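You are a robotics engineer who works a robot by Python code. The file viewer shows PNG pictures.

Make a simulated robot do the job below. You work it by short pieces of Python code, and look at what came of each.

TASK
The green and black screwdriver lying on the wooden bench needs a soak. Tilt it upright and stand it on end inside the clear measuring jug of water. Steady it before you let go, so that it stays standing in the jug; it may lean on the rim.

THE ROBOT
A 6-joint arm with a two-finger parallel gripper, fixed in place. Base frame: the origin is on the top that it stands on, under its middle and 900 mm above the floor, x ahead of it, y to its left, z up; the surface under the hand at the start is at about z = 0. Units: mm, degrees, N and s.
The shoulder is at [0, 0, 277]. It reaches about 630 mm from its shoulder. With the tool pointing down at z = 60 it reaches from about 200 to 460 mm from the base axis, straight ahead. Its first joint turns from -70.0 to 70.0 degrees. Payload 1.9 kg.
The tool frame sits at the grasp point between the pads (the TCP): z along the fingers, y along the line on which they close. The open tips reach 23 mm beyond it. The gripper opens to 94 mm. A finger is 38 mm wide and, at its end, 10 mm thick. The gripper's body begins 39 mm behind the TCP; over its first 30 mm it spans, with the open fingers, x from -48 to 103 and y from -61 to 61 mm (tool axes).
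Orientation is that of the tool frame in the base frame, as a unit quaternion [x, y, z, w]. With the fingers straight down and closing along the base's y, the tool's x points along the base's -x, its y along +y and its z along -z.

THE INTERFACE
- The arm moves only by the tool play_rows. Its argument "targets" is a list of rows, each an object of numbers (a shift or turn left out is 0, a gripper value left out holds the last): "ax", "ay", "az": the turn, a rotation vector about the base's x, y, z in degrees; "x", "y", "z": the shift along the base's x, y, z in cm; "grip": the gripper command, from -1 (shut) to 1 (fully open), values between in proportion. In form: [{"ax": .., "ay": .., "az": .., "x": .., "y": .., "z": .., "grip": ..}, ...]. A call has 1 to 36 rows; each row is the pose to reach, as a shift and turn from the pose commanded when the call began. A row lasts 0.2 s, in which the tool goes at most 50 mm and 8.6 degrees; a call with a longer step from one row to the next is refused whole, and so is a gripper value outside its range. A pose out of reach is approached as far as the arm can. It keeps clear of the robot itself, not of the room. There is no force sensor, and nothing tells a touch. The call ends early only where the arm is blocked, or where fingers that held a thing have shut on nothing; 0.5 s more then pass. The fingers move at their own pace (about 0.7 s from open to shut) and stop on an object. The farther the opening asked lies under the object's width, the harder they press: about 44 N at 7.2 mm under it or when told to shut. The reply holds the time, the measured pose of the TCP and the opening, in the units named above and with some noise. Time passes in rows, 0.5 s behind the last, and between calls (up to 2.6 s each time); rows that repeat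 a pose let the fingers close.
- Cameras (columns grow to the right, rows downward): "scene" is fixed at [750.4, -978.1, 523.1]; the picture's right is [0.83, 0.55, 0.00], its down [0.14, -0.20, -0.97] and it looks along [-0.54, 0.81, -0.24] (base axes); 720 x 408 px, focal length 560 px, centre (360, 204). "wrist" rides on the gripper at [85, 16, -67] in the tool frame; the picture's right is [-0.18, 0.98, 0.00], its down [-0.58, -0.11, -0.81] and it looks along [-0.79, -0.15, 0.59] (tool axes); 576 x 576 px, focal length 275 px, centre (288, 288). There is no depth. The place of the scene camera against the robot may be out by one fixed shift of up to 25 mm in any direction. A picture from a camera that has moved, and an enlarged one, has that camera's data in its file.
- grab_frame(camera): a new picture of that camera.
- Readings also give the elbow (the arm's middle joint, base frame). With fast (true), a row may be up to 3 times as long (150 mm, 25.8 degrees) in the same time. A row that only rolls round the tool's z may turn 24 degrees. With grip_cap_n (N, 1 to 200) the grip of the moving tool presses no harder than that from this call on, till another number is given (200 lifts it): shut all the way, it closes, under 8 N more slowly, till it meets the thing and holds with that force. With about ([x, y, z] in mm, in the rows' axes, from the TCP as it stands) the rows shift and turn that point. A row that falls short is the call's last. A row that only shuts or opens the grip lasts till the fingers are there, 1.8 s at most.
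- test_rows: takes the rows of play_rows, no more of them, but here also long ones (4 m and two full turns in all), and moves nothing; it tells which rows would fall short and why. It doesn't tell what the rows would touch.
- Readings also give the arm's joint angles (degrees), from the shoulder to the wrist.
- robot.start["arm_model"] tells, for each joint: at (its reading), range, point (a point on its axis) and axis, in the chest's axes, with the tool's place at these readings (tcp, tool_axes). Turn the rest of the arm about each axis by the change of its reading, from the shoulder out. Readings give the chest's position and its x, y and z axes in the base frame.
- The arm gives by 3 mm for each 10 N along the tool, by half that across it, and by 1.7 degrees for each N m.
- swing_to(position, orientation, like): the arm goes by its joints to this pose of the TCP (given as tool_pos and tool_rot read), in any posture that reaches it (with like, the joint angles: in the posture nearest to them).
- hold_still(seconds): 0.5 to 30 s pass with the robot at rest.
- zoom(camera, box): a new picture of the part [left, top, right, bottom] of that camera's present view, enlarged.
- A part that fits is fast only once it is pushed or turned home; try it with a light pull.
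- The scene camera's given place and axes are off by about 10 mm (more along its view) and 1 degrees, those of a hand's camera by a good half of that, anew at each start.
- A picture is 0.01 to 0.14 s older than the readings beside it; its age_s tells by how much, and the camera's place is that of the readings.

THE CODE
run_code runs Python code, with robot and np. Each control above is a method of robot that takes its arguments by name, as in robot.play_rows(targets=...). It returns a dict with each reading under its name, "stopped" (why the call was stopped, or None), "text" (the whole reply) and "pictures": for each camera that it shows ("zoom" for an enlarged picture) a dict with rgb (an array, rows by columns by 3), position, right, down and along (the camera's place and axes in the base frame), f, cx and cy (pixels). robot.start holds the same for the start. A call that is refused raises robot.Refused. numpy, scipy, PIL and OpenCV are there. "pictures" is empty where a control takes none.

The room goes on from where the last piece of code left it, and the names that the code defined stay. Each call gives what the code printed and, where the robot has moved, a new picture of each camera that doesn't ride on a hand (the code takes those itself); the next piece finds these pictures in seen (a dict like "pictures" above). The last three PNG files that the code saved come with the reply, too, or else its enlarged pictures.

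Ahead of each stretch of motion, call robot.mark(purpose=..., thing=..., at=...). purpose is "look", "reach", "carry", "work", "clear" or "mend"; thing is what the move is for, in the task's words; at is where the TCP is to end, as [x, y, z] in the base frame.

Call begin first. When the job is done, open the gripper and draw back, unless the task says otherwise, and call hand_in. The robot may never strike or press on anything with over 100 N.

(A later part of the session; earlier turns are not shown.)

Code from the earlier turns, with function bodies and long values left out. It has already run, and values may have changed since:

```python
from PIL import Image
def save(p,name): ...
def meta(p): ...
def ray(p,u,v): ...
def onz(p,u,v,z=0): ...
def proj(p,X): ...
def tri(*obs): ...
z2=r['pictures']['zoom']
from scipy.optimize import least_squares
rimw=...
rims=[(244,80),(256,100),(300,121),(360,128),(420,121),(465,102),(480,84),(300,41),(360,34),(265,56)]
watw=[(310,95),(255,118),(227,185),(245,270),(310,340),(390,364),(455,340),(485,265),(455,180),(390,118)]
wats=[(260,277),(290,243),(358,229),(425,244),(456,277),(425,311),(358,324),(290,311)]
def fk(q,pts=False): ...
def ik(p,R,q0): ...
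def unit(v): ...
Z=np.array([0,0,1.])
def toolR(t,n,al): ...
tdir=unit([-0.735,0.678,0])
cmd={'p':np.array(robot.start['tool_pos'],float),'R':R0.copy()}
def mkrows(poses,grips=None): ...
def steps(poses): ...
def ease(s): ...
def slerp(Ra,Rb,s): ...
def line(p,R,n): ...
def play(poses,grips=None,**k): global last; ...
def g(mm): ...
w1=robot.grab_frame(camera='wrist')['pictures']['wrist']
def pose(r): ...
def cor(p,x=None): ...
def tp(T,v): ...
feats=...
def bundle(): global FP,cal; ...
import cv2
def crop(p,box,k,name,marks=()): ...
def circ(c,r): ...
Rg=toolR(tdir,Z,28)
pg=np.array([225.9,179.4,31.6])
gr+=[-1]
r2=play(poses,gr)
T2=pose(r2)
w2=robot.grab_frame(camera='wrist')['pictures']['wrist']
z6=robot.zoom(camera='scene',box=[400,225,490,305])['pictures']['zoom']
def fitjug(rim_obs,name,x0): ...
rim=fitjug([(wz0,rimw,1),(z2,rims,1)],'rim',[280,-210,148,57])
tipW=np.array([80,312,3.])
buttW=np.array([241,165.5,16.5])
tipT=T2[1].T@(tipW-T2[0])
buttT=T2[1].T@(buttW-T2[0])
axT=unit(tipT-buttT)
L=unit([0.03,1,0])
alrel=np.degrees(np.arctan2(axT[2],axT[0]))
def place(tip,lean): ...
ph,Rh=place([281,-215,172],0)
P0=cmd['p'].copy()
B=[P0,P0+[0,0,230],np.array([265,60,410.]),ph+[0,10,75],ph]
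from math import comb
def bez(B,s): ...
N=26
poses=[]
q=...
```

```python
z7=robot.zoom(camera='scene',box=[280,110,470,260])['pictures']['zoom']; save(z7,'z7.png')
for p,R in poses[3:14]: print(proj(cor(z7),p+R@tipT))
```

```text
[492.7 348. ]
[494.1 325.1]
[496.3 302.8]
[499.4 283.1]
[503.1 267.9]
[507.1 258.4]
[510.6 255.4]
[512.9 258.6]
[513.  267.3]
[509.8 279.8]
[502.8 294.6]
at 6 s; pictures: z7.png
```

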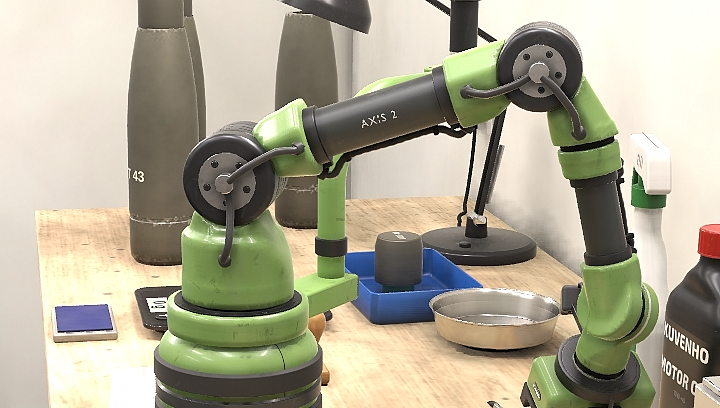

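```python
N=26;poses=[]
for i in range(1,N+1):
    s=ease(i/N);poses.append((bez(B,s),slerp(cmd['R'],Rh,ease((i-2)/22))))
print(steps(poses));print(np.array([p+R@tipT for p,R in poses])[::2])
t=robot.test_rows(targets=mkrows(poses))['text'];print(t);assert 'every row' in t
robot.mark(purpose='carry',thing='green and black screwdriver',at=ph.tolist())
r3=play(poses);T3=pose(r3)
w3=robot.grab_frame(camera='wrist')['pictures']['wrist'];w3['T']=T3;save(w3,'w3.png')
z8=robot.zoom(camera='scene',box=[320,130,470,320])['pictures']['zoom']; save(z8,'z8.png')
z9=robot.zoom(camera='scene',box=[340,240,440,312])['pictures']['zoom']; save(z9,'z9.png')
print(proj(cor(z8),tp(T3,tipT)),proj(cor(z8),tp(T3,buttT)),proj(cor(z9),tp(T3,tipT)))
```

```text
(np.float64(39.19069562056272), np.float64(6.59660164359725))
[[  81.1  312.     7.8]
 [  82.   311.4   35.4]
 [  88.7  307.7   74.1]
 [ 103.   293.   115.5]
 [ 125.   259.1  153.3]
 [ 153.4  201.6  183.2]
 [ 185.1  122.5  203. ]
 [ 215.8   31.2  212.4]
 [ 242.2  -58.9  212.6]
 [ 261.8 -133.8  205.7]
 [ 274.3 -184.8  194.3]
 [ 280.2 -210.   182. ]
 [ 281.  -214.8  173.3]]
every row is in reach
t: 11.0
tool_pos: [281.6, -198.8, 369.3]
tool_rot: [0.624, 0.609, -0.353, 0.339]
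opening: 32.2
joint angles: [11.1, 16.5, 0.0, 97.6, -87.5, 83.2, 82.5]
elbow: [94.0, -18.9, 515.1]
joints allow a turn about the tool's z of: [90.0, -250.0]
chest position: [0.7, -0.5, 277.1]
chest axes: [[1.0, 0.0, 0.0], [0.0, 1.0, 0.0], [0.0, 0.0, 1.0]]
stopped None err [-0.6  0.3 -0.4] [-0.1  0.4  0.1]
[342.4 309. ] [350.2  33.2] [342.1 192.1]
at 11 s; pictures: scene, w3.png, z8.png, z9.png
```

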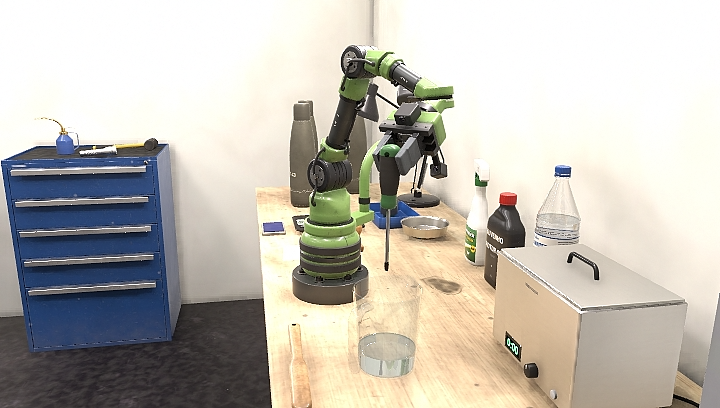

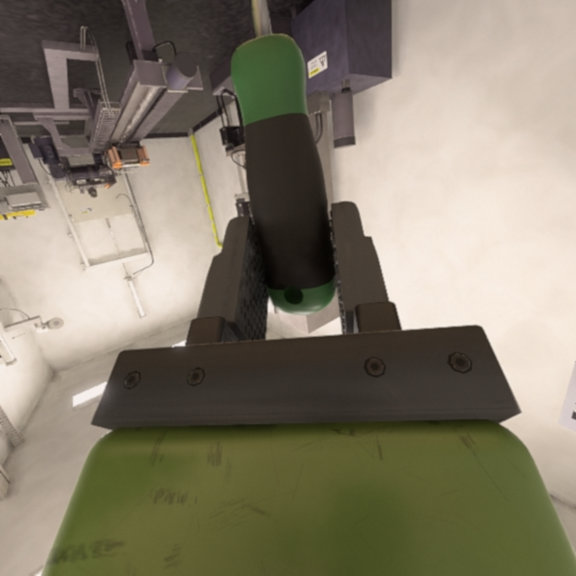

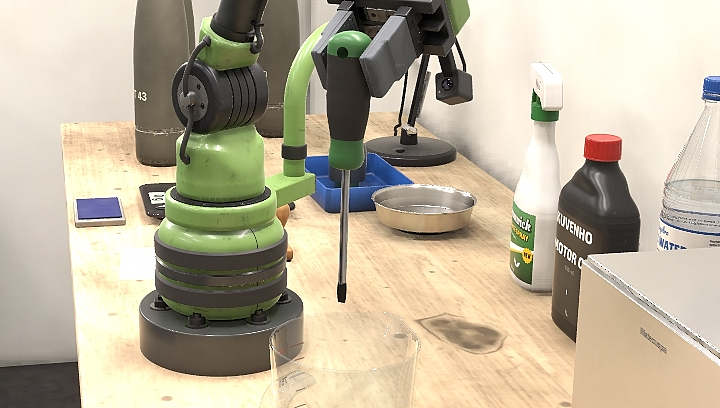

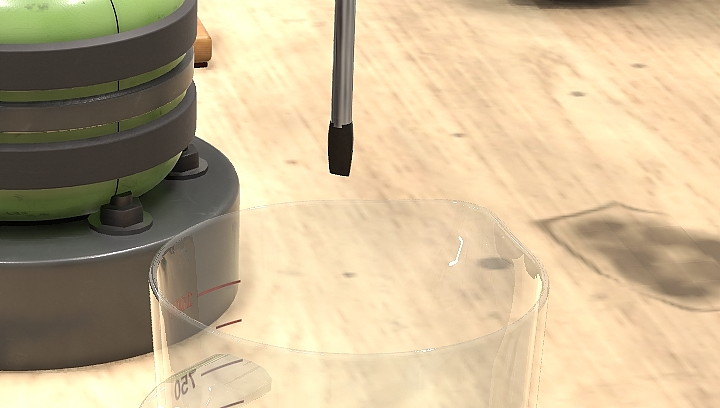

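```python
z10=robot.zoom(camera='scene',box=[350,130,450,215])['pictures']['zoom']
z11=robot.zoom(camera='scene',box=[340,318,440,386])['pictures']['zoom']
h=16.1
crop(z10,(180,0,640,408),2.5,'c1.png',[proj(cor(z10),tp(T3,v)) for v in ([19,h,23],[-19,h,23],[19,-h,23],[-19,-h,23],[19,h+10,23],[-19,h+10,23],buttT)])
crop(z11,(140,40,560,400),2.5,'c2.png',[proj(cor(z11),X) for X in circ([281.3,-213.8,0],49)])
def intool(p,T):
    c=cor(p);c['position']=T[1].T@(c['position']-T[0])
    for k in('right','down','along'): c[k]=T[1].T@c[k]
    return c
print(tri((intool(z6,T2),247,167),(intool(z9,T3),340,175)),tipT)
print(proj(cor(z6),tp(T2,tipT)))
crop(z9,(130,150,570,400),2.5,'c3.png',[proj(cor(z9),X) for X in circ(rim[:3],rim[3])])
```

```text
(array([156.7,  -2.3, 113.4]), [array([ 0.2, -0.2]), array([-0.2, -0.1])]) [160.3  -0.7 116.7]
[246.7 165.7]
at 11 s; pictures: c1.png, c2.png, c3.png
```

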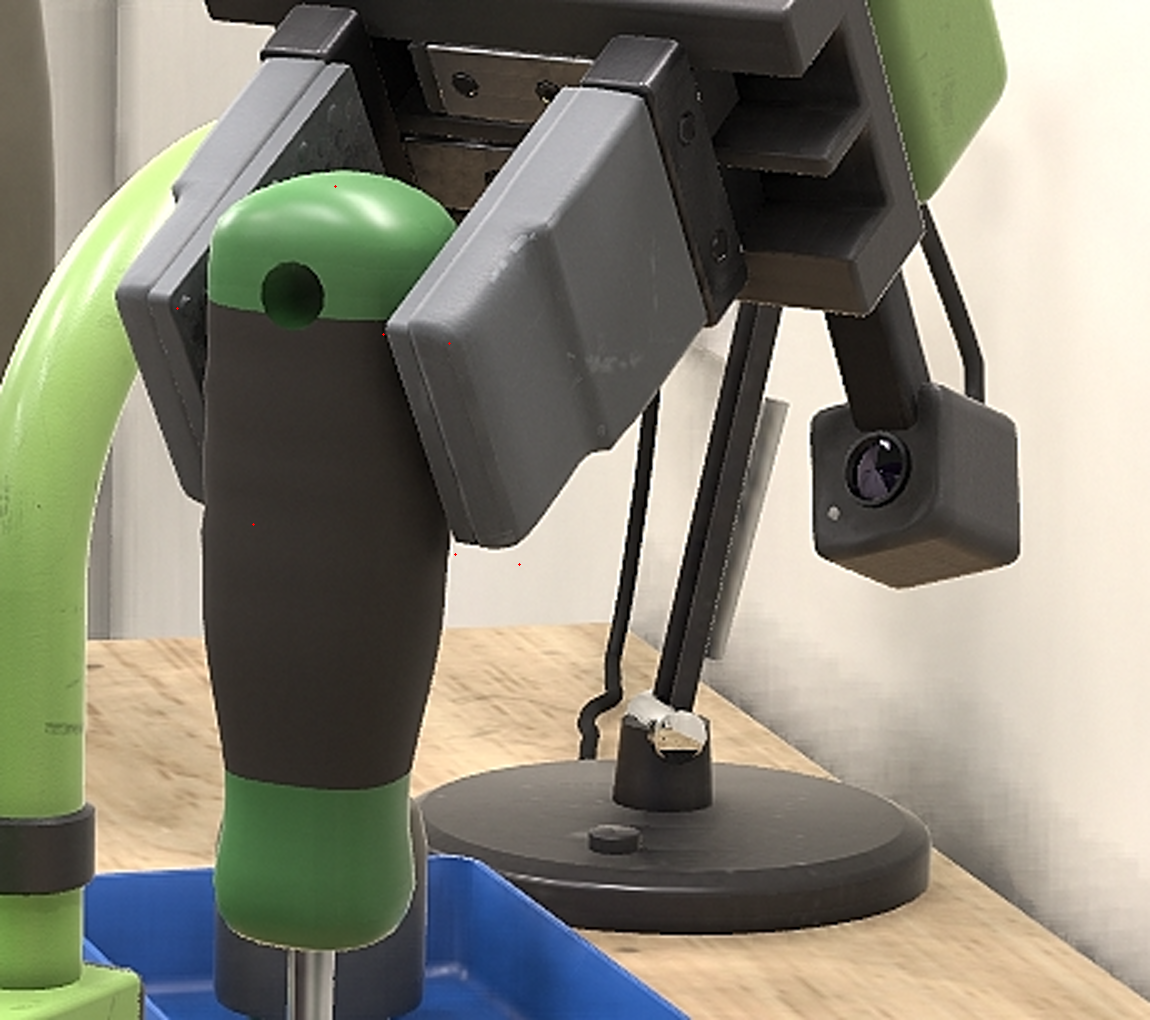

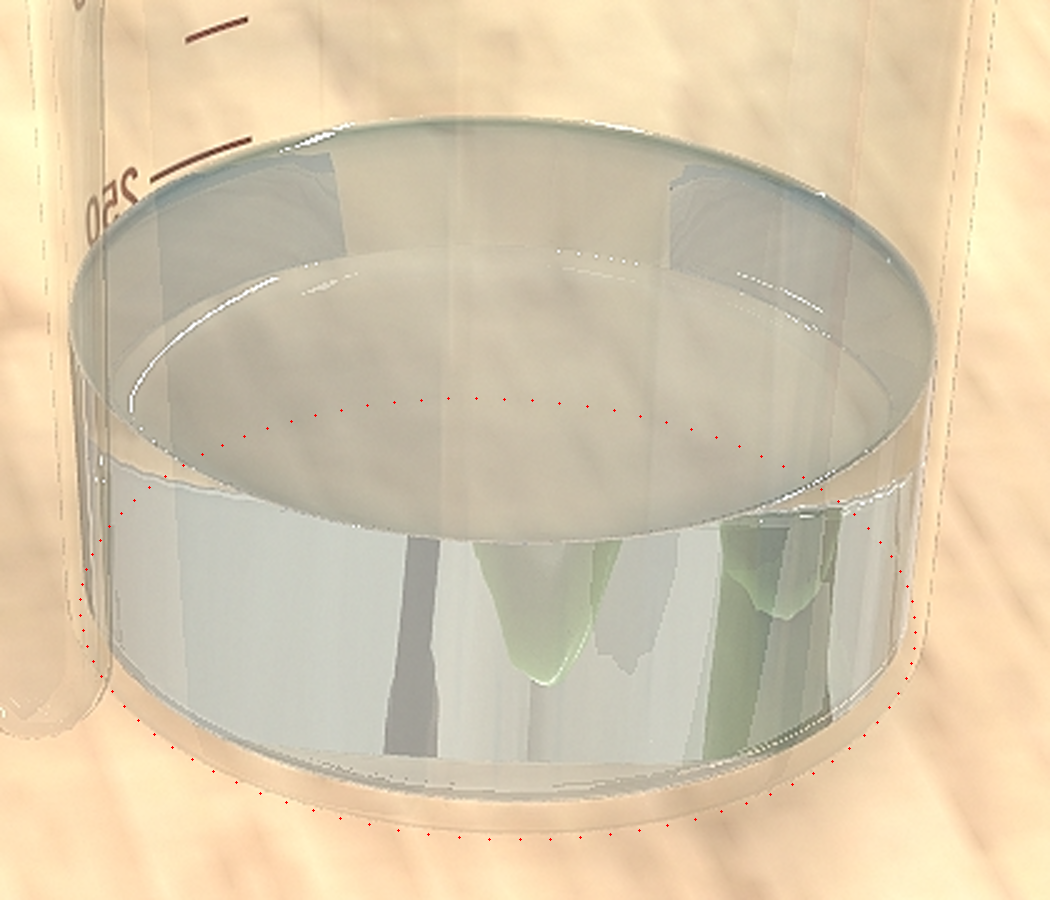

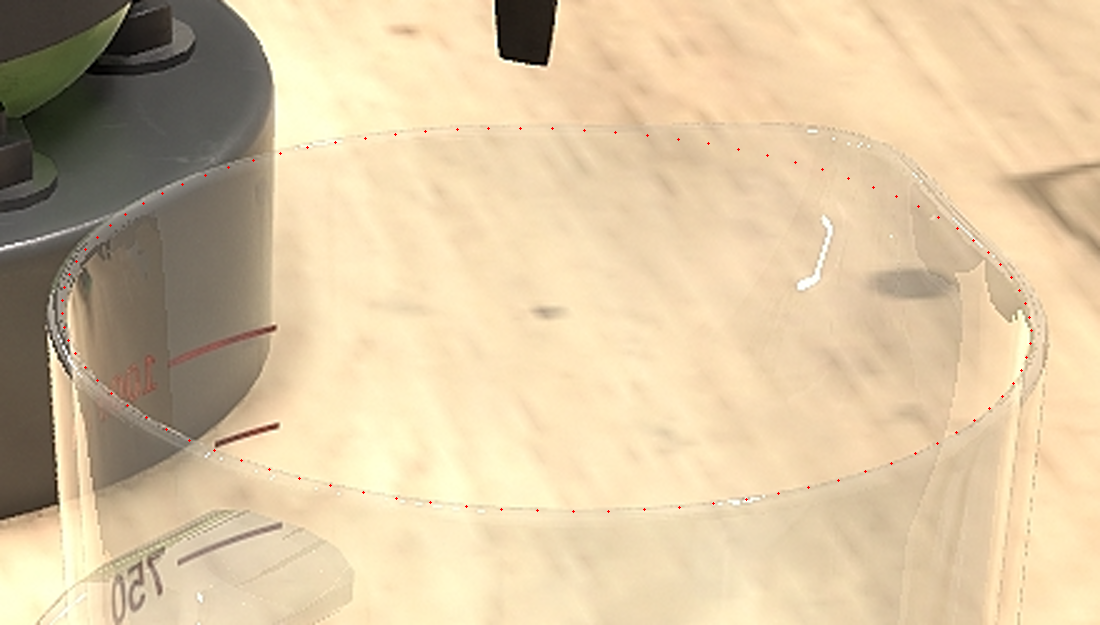

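```python
tipT=np.array([157.6,-1.7,114.1])
JC=np.array([281.3,-213.8,0]);tip0=cmd['p']+cmd['R']@tipT;tip1=JC+L*6+Z*8.5+[-1,0,0]
N=14;poses=[]
for i in range(1,N+1):
    s=ease(i/N);poses.append(place(tip0+(tip1-tip0)*s,12.5*ease((i-4)/10)))
for p,R in poses[1::2]: print(p+R@tipT,p+R@[19,0,23],p+R@[85,16,-67])
print(steps(poses));t=robot.test_rows(targets=mkrows(poses))['text'];print(t);assert 'every row' in t
robot.mark(purpose='carry',thing='green and black screwdriver',at=poses[-1][0].tolist())
r4=play(poses);T4=pose(r4);print('tip',tp(T4,tipT))
w4=robot.grab_frame(camera='wrist')['pictures']['wrist'];w4['T']=T4;save(w4,'w4.png')
z12=robot.zoom(camera='scene',box=[340,240,440,312])['pictures']['zoom']; save(z12,'z12.png')
z13=robot.zoom(camera='scene',box=[340,318,440,386])['pictures']['zoom']; save(z13,'z13.png')
```

```text
[ 280.1 -213.8  166.4] [ 281.9 -208.5  332.2] [301.3 -97.8 322.9]
[ 280.1 -212.9  142.6] [ 282.  -207.6  308.3] [301.3 -96.9 299. ]
[ 280.2 -211.7  109.9] [ 282.2 -202.6  275.5] [301.5 -92.1 263.7]
[ 280.3 -210.3   74.3] [ 282.6 -192.3  239.2] [301.9 -82.6 221.3]
[ 280.4 -209.1   41.6] [ 283.  -180.5  205. ] [302.2 -72.2 180.1]
[ 280.5 -208.2   17.8] [ 283.3 -170.8  179.3] [302.5 -64.  148.6]
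[ 280.5 -207.8    8.5] [ 283.4 -166.8  169.2] [302.6 -60.7 136. ]
(np.float64(19.663115138414874), np.float64(1.8499999999999999))
every row is in reach
t: 14.3
tool_pos: [283.0, -151.0, 193.6]
tool_rot: [0.583, 0.567, -0.418, 0.403]
opening: 32.2
joint angles: [-1.3, 47.1, 0.0, 115.6, -106.5, 86.6, 136.5]
elbow: [208.0, 6.4, 433.1]
joints allow a turn about the tool's z of: [30.0, -300.0]
chest position: [0.7, -0.5, 277.1]
chest axes: [[1.0, 0.0, 0.0], [0.0, 1.0, 0.0], [0.0, 0.0, 1.0]]
stopped None err [-0.9  0.2 -1. ] [-0.   0.2 -0. ]
tip [ 278.8 -207.6    7.5]
at 14 s; pictures: scene, w4.png, z12.png, z13.png
```

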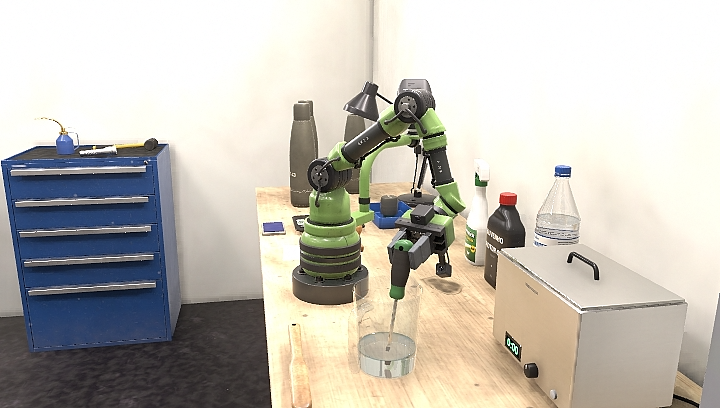

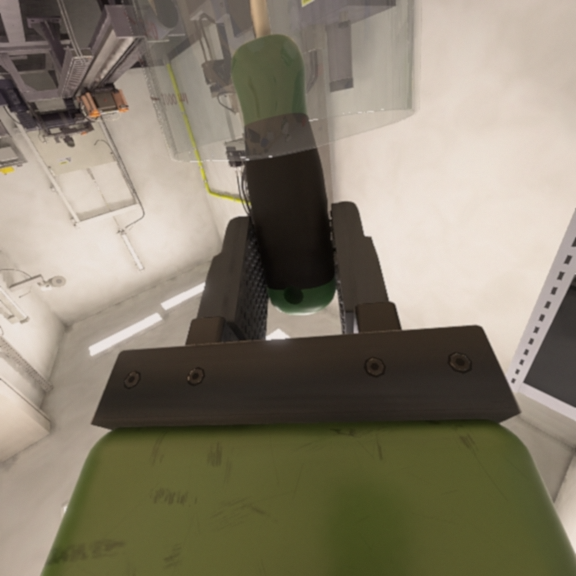

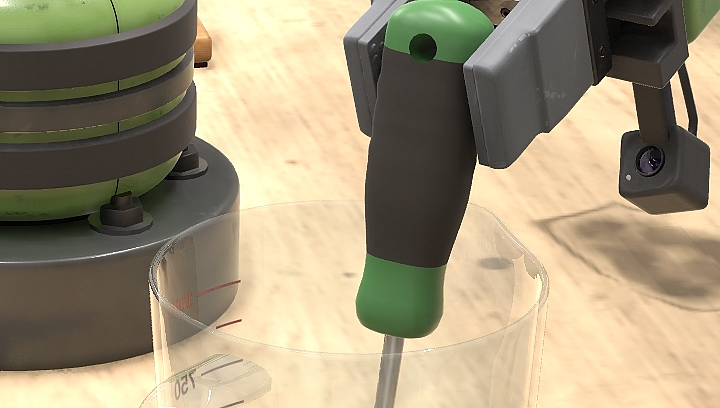

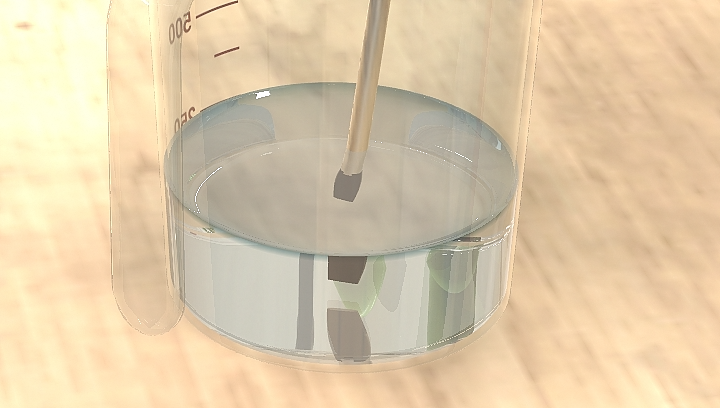

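```python
wz5=robot.zoom(camera='wrist',box=[120,0,440,320])['pictures']['zoom'];wz5['T']=T4
sp=[onz(cor(wz0),u,v,rim[2]) for u,v in((400,276),(440,305),(478,338),(492,365),(489,395),(468,440),(445,481))]
crop(wz5,(0,0,576,380),2,'c1.png',[proj(cor(wz5),X) for X in circ(rim[:3],60)+sp])
# handle section in the tool frame from the scene silhouette
crop(z12,(320,100,580,360),4,'c2.png',[proj(cor(z12),X) for X in sp]+[proj(cor(z12),tp(T4,tipT-unit(tipT-buttT)*s)) for s in range(100,200,10)])
```

```text
at 14 s; pictures: c1.png, c2.png
```

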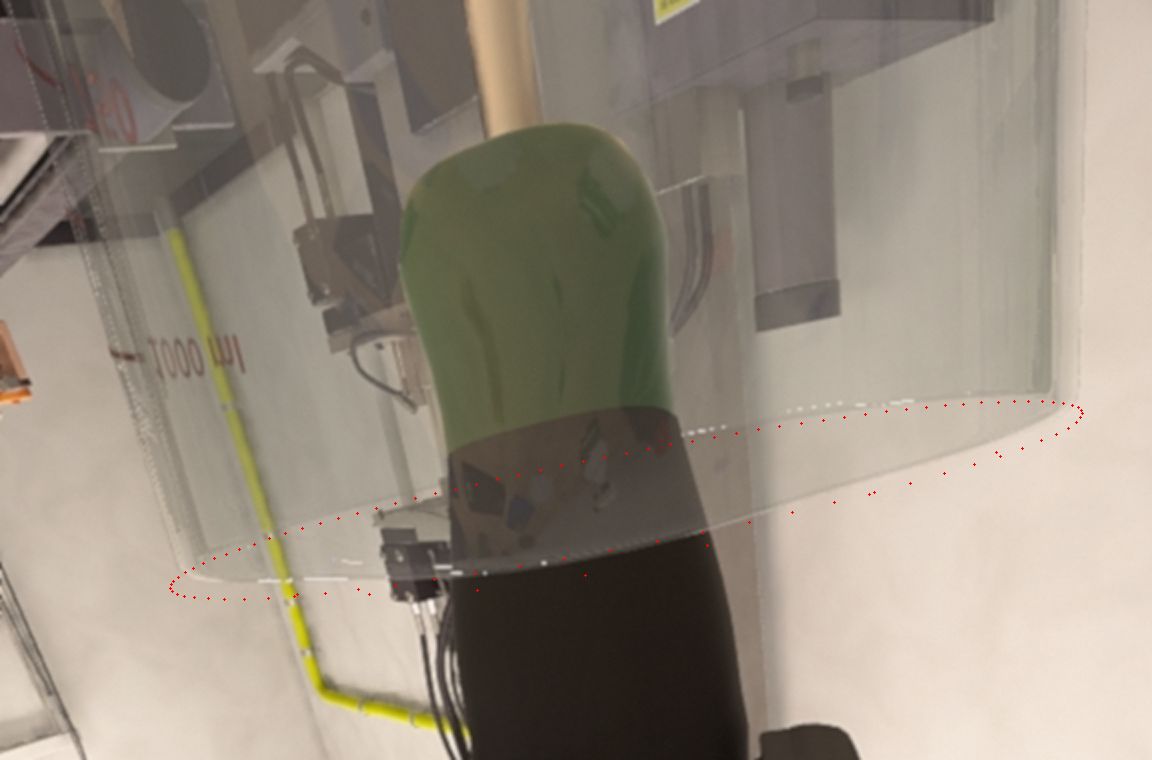

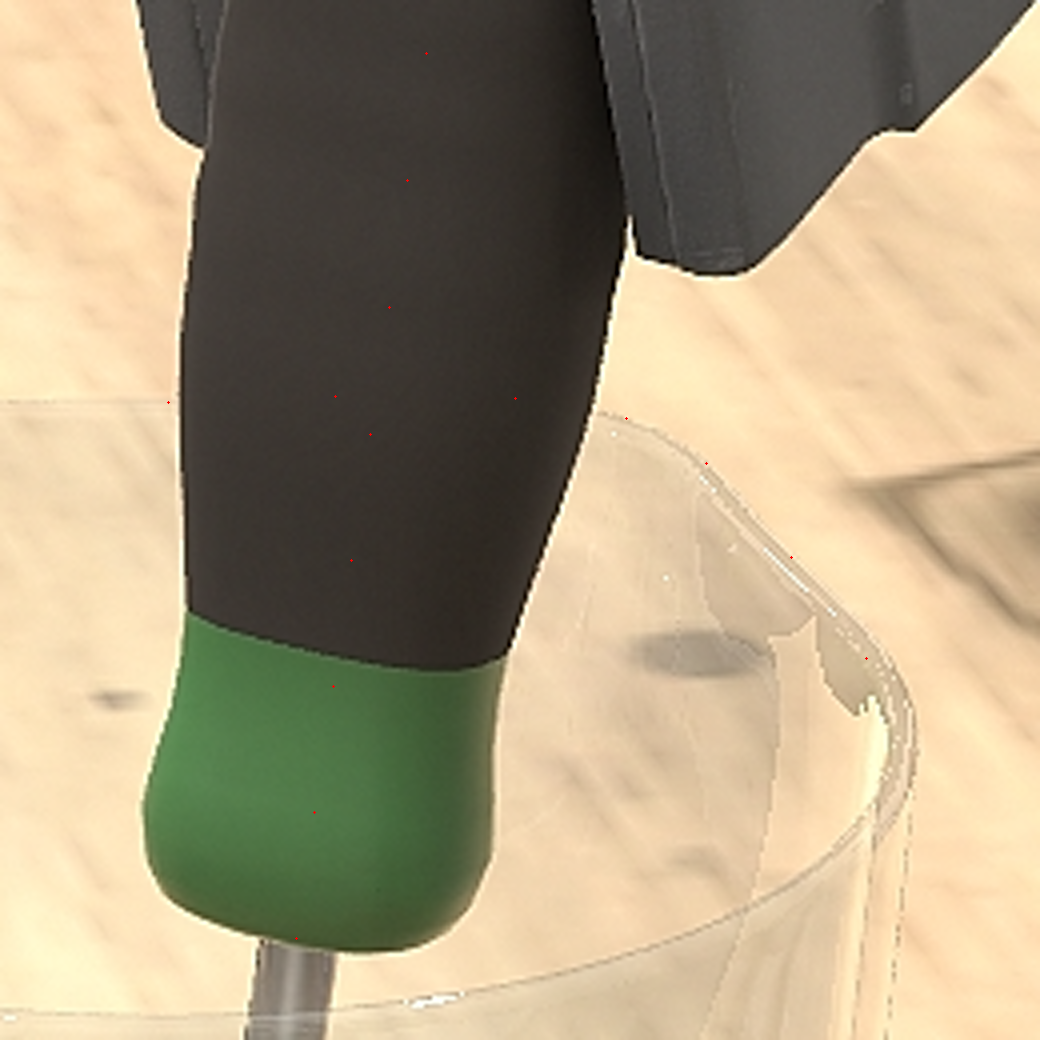

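```python
tip0=cmd['p']+cmd['R']@tipT;tip2=np.array([tip0[0]+1,tip0[1],3.9])
N=5;poses=[place(tip0+(tip2-tip0)*ease(i/N),12.5+3.3*ease(i/N)) for i in range(1,N+1)]
robot.mark(purpose='carry',thing='green and black screwdriver',at=poses[-1][0].tolist())
r5=play(poses);T5=pose(r5);print('tip',tp(T5,tipT))
wz6=robot.zoom(camera='wrist',box=[120,0,440,320])['pictures']['zoom'];wz6['T']=T5;save(wz6,'wz6.png')
z14=robot.zoom(camera='scene',box=[340,240,440,312])['pictures']['zoom']; save(z14,'z14.png')
z15=robot.zoom(camera='scene',box=[340,318,440,386])['pictures']['zoom']; save(z15,'z15.png')
```

```text
t: 15.8
tool_pos: [285.0, -141.4, 185.1]
tool_rot: [0.57, 0.555, -0.436, 0.419]
opening: 30.9
joint angles: [-3.9, 51.1, 0.0, 114.2, -107.5, 91.2, 137.6]
elbow: [215.1, 15.6, 421.5]
joints allow a turn about the tool's z of: [30.0, -310.0]
chest position: [0.7, -0.5, 277.1]
chest axes: [[1.0, 0.0, 0.0], [0.0, 1.0, 0.0], [0.0, 0.0, 1.0]]
stopped None err [-0.2 -0.8 -1.4] [-0.1  0.4 -0.1]
tip [ 280.  -209.     2.7]
at 16 s; pictures: scene, wz6.png, z14.png, z15.png
```

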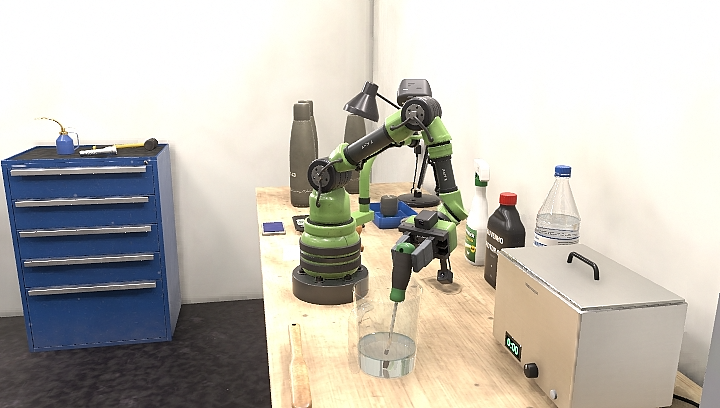

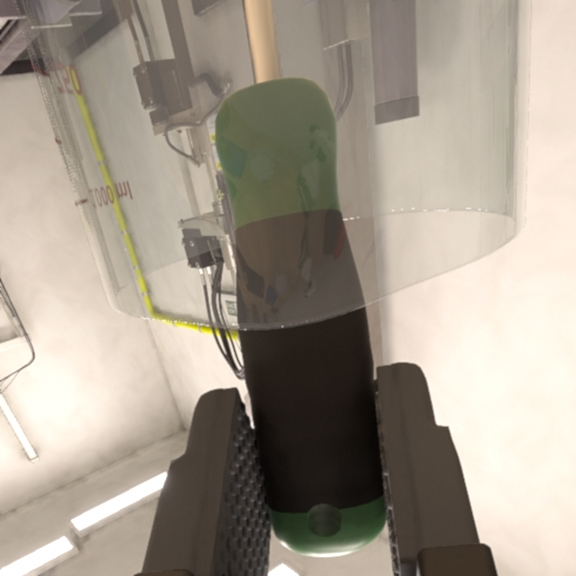

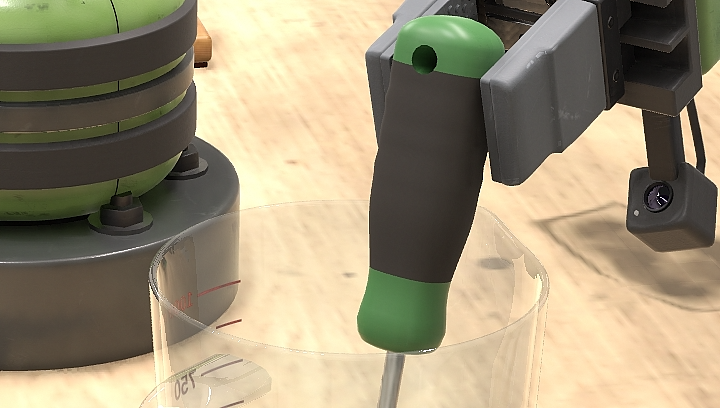

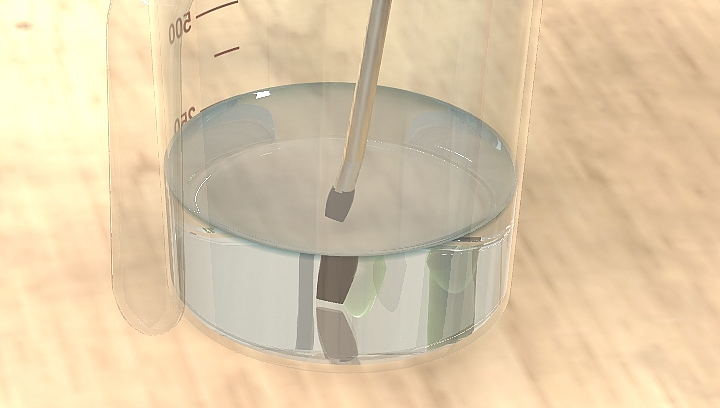

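```python
def gray(p): return cv2.cvtColor(p['rgb'],cv2.COLOR_RGB2GRAY).astype(np.float32)
def shift(a,b,box):
    A=gray(a)[box[1]:box[3],box[0]:box[2]];Bq=gray(b)[box[1]:box[3],box[0]:box[2]]
    W=np.eye(2,3,dtype=np.float32)
    try: cv2.findTransformECC(A,Bq,W,cv2.MOTION_TRANSLATION)
    except Exception as e: return None
    return np.round(W[:,2],2).tolist()
print('jug marks',shift(z13,z15,(160,0,250,70)),'water edge',shift(z13,z15,(440,90,530,200)),'rim right',shift(z12,z14,(515,265,560,330)),'750',shift(z12,z14,(165,372,250,405)))
def plane(p,pts):
    c=cor(p);D=np.array([ray(c,u,v)[1] for u,v in pts]);return c['position'],D
def axis(obsA,obsB):
    pl=[]
    for obs in (obsA,obsB):
        D=np.vstack([plane(p,pts)[1] for p,pts in obs]);o=cor(obs[0][0])['position'];n=np.linalg.svd(D)[2][-1];pl.append((n,n@o))
    return lambda z: np.r_[np.linalg.solve(np.array([pl[0][0][:2],pl[1][0][:2]]),[pl[0][1]-pl[0][0][2]*z,pl[1][1]-pl[1][0][2]*z]),z]
a4=axis([(z12,[(394,338),(385,400)]),(z13,[(380,3),(362,115)])],[(wz5,[(249,2),(256,64),(321,520)])])
a5=axis([(z14,[(396,355),(388,402)]),(z15,[(382,3),(360,115)])],[(wz6,[(258,2),(266,80),(327,520)])])
for a in (a4,a5): print([a(z) for z in (4,146,185)],np.degrees(np.arccos(unit(a(146)-a(4))[2])))
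Image.fromarray(np.hstack([wz5['rgb'],wz6['rgb']])).save('c1.png')
Image.fromarray(cv2.resize(np.hstack([z12['rgb'][:,320:580],z14['rgb'][:,320:580]]),None,fx=2.2,fy=2.2,interpolation=cv2.INTER_CUBIC)).save('c2.png')
Image.fromarray(cv2.resize(np.hstack([z13['rgb'][:,270:430],z15['rgb'][:,270:430]]),None,fx=2.6,fy=2.6,interpolation=cv2.INTER_CUBIC)).save('c3.png')
```

```text
jug marks [0.0, -0.009999999776482582] water edge [-0.019999999552965164, -0.019999999552965164] rim right [-0.009999999776482582, -0.07999999821186066] 750 [0.03999999910593033, -0.05000000074505806]
[array([ 279.8, -210.8,    4. ]), array([ 280.6, -175.4,  146. ]), array([ 280.8, -165.7,  185. ])] 13.981189617463224
[array([ 280.9, -217.7,    4. ]), array([ 282.3, -172.7,  146. ]), array([ 282.7, -160.4,  185. ])] 17.602547503813465
at 16 s; pictures: c1.png, c2.png, c3.png
```

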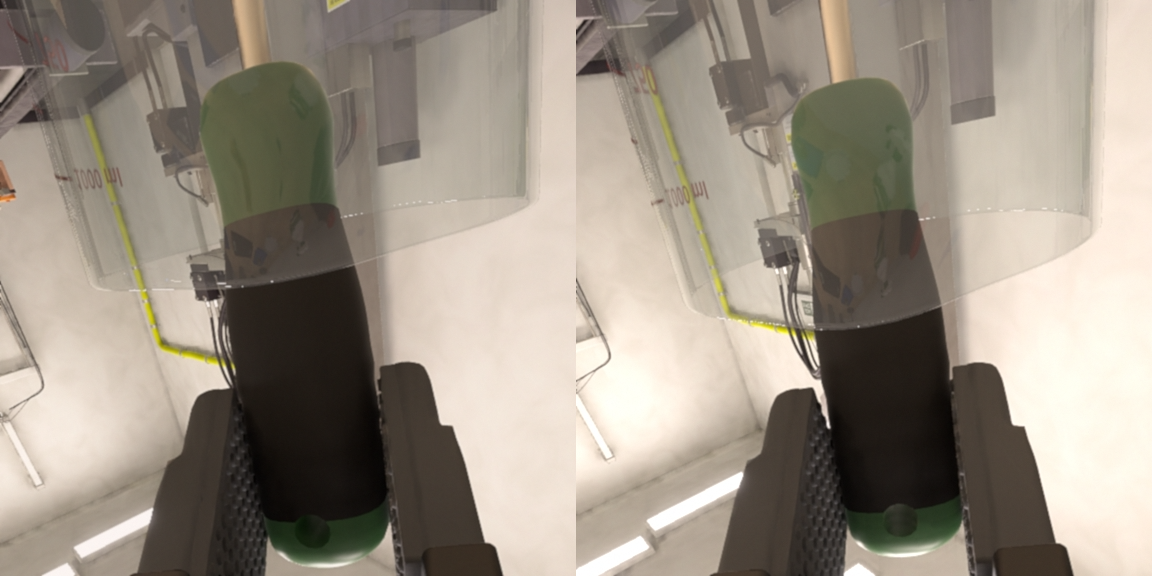

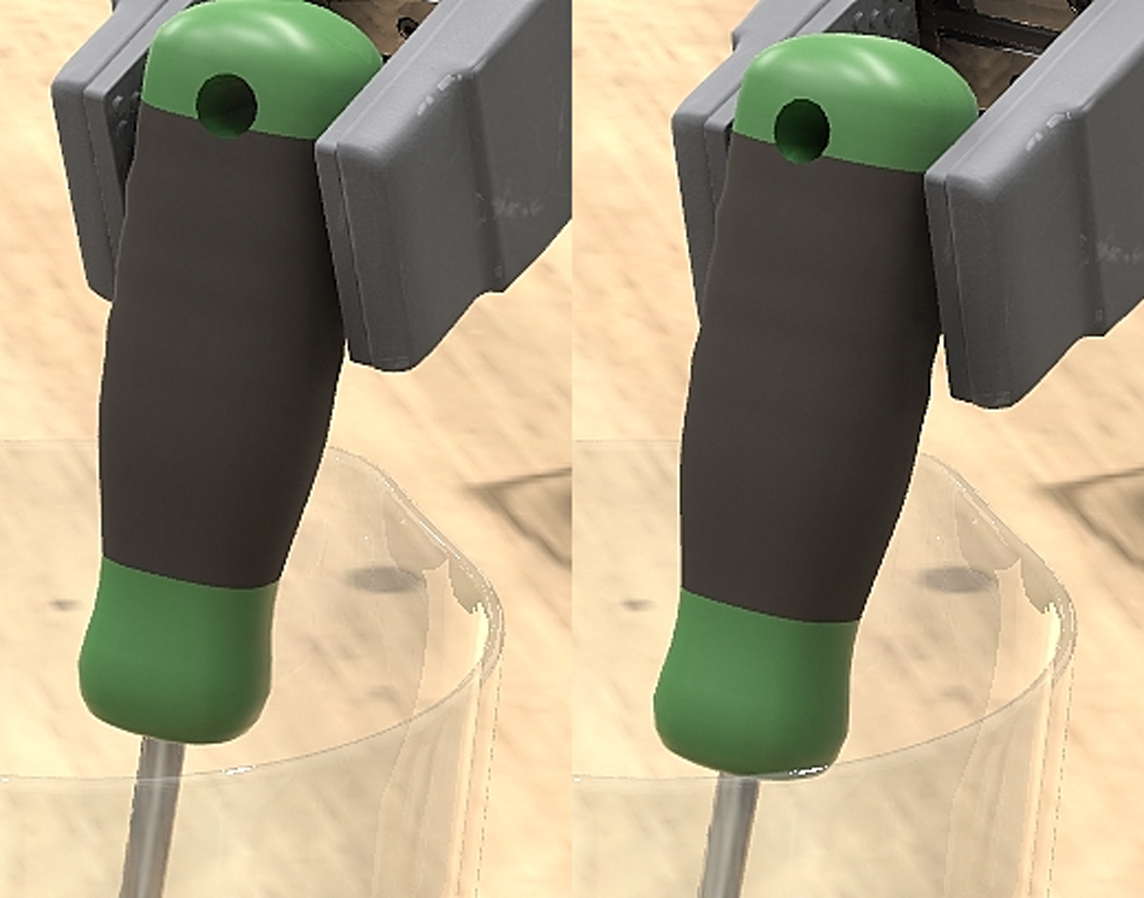

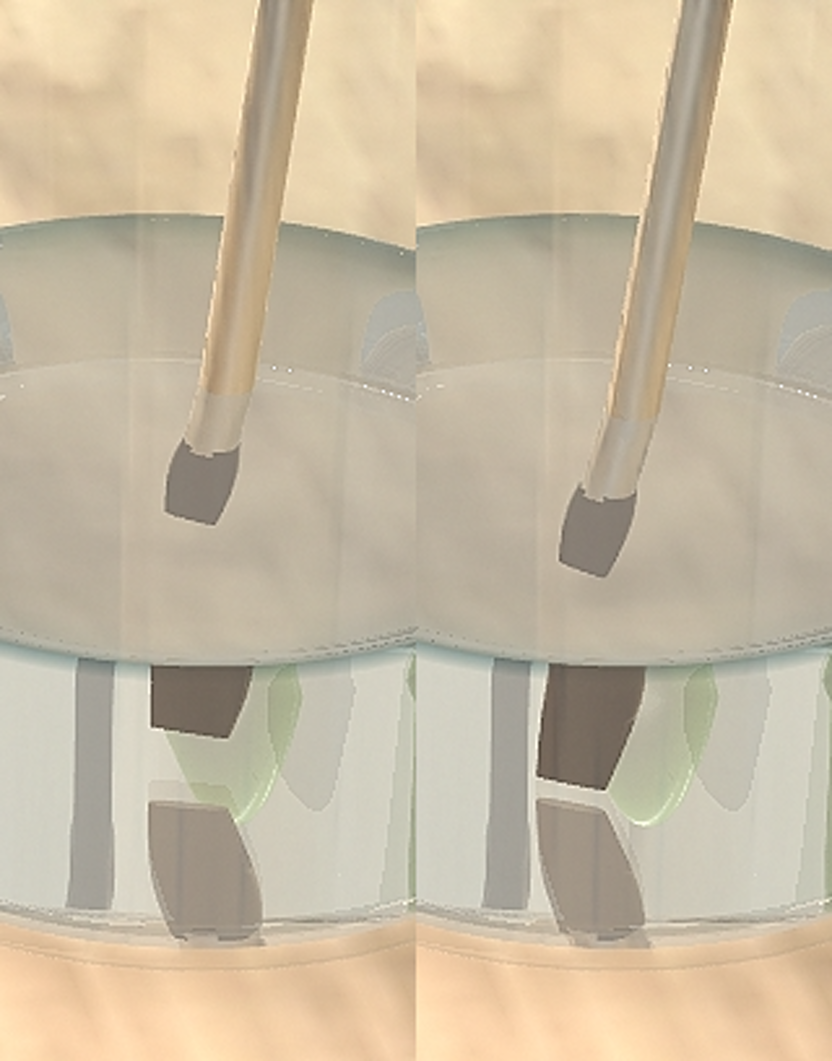

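```python
robot.mark(purpose='clear',thing='green and black screwdriver',at=cmd['p'].tolist())
poses=[(cmd['p'].copy(),cmd['R'].copy())]*3
r6=play(poses,[g(30),g(35),g(42)]);T6=pose(r6)
wz7=robot.zoom(camera='wrist',box=[120,0,440,320])['pictures']['zoom'];wz7['T']=T6;save(wz7,'wz7.png')
z16=robot.zoom(camera='scene',box=[340,240,440,312])['pictures']['zoom']; save(z16,'z16.png')
z17=robot.zoom(camera='scene',box=[340,318,440,386])['pictures']['zoom']; save(z17,'z17.png')
print('jug marks',shift(z13,z17,(160,0,250,70)),'rim right',shift(z12,z16,(515,265,560,330)))
```

```text
t: 16.8
tool_pos: [285.0, -141.4, 185.1]
tool_rot: [0.57, 0.555, -0.437, 0.42]
opening: 42.0
joint angles: [-3.9, 51.1, 0.0, 114.2, -107.5, 91.2, 137.6]
elbow: [215.1, 15.6, 421.5]
joints allow a turn about the tool's z of: [30.0, -310.0]
chest position: [0.7, -0.5, 277.1]
chest axes: [[1.0, 0.0, 0.0], [0.0, 1.0, 0.0], [0.0, 0.0, 1.0]]
stopped None err [-0.2 -0.8 -1.4] [-0.3  0.4 -0.1]
jug marks [0.09000000357627869, -0.0] rim right [0.17000000178813934, -0.029999999329447746]
at 17 s; pictures: scene, wz7.png, z16.png, z17.png
```

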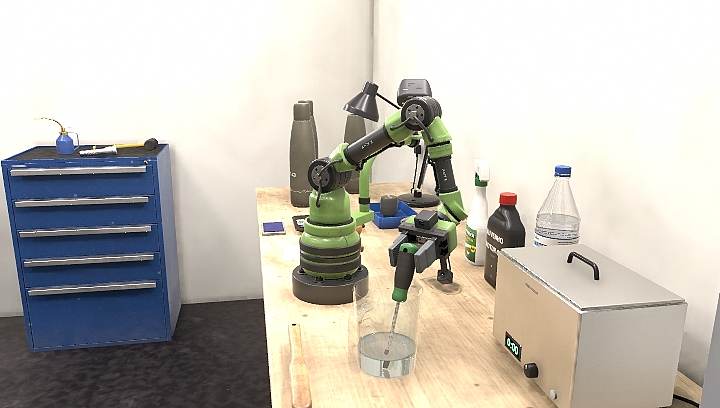

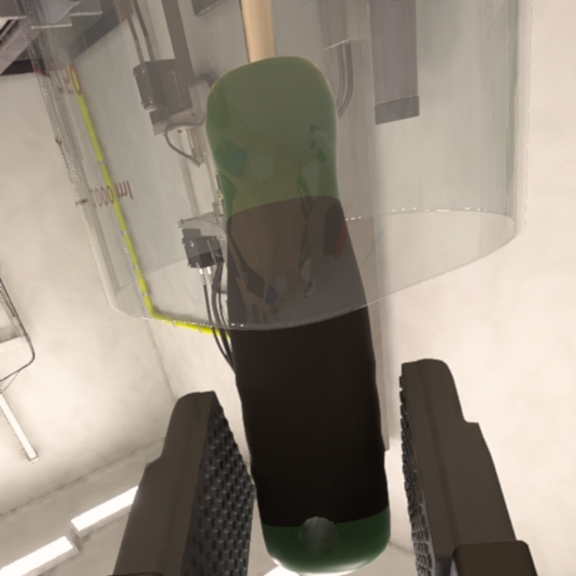

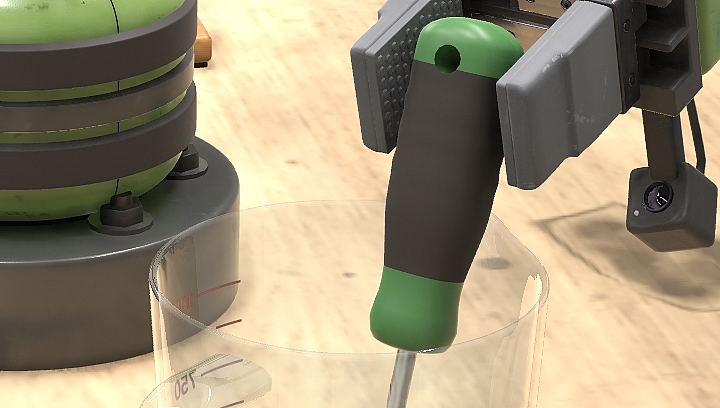

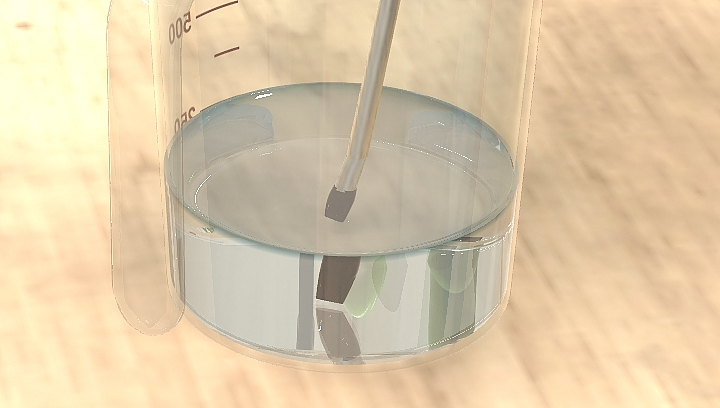

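```python
pe=cmd['p']+L*85+Z*105
poses=line(pe,cmd['R'],9);gr=[g(42+52*ease((i+1)/6)) for i in range(9)]
t=robot.test_rows(targets=mkrows(poses,gr))['text'];print(t);assert 'every row' in t
robot.mark(purpose='clear',thing='green and black screwdriver',at=pe.tolist())
r7=play(poses,gr)
z18=robot.zoom(camera='scene',box=[340,240,440,312])['pictures']['zoom']; save(z18,'z18.png')
z19=robot.zoom(camera='scene',box=[340,318,440,386])['pictures']['zoom']
z20=robot.zoom(camera='scene',box=[320,170,500,390])['pictures']['zoom']; save(z20,'z20.png')
print('tip',shift(z17,z19,(310,170,370,235)),'collar',shift(z16,z18,(360,260,470,400)),'jug',shift(z13,z19,(160,0,250,70)))
```

```text
every row is in reach
t: 19.1
tool_pos: [288.1, -57.0, 291.4]
tool_rot: [0.57, 0.557, -0.435, 0.419]
opening: 93.8
joint angles: [-19.7, 34.0, 0.0, 106.8, -99.5, 110.6, 107.7]
elbow: [155.3, 59.3, 476.9]
joints allow a turn about the tool's z of: [60.0, -280.0]
chest position: [0.7, -0.5, 277.1]
chest axes: [[1.0, 0.0, 0.0], [0.0, 1.0, 0.0], [0.0, 0.0, 1.0]]
stopped None err [ 0.4 -1.4 -0.1] [0.  0.4 0.1]
tip [-0.07999999821186066, -0.07999999821186066] collar [-0.0, -0.019999999552965164] jug [0.05000000074505806, 0.009999999776482582]
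at 19 s; pictures: scene, z18.png, z20.png
```

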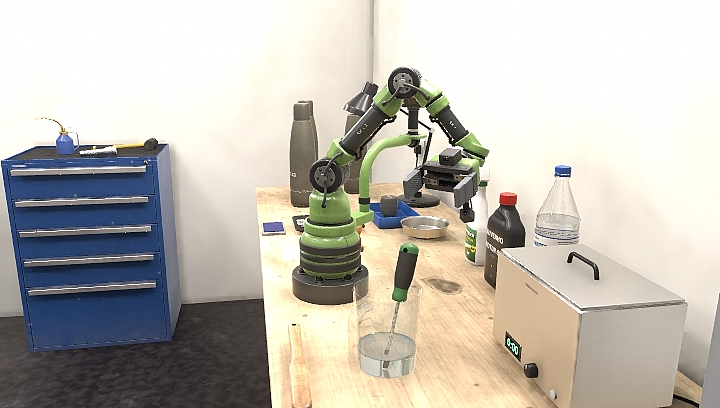

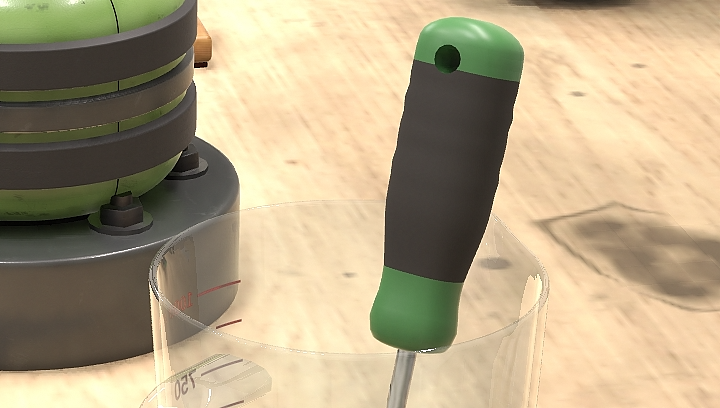

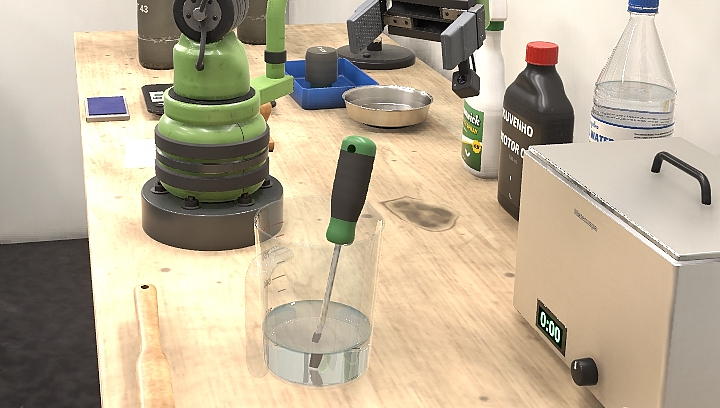

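Request:
hand_in()

```text
Handed in.
```

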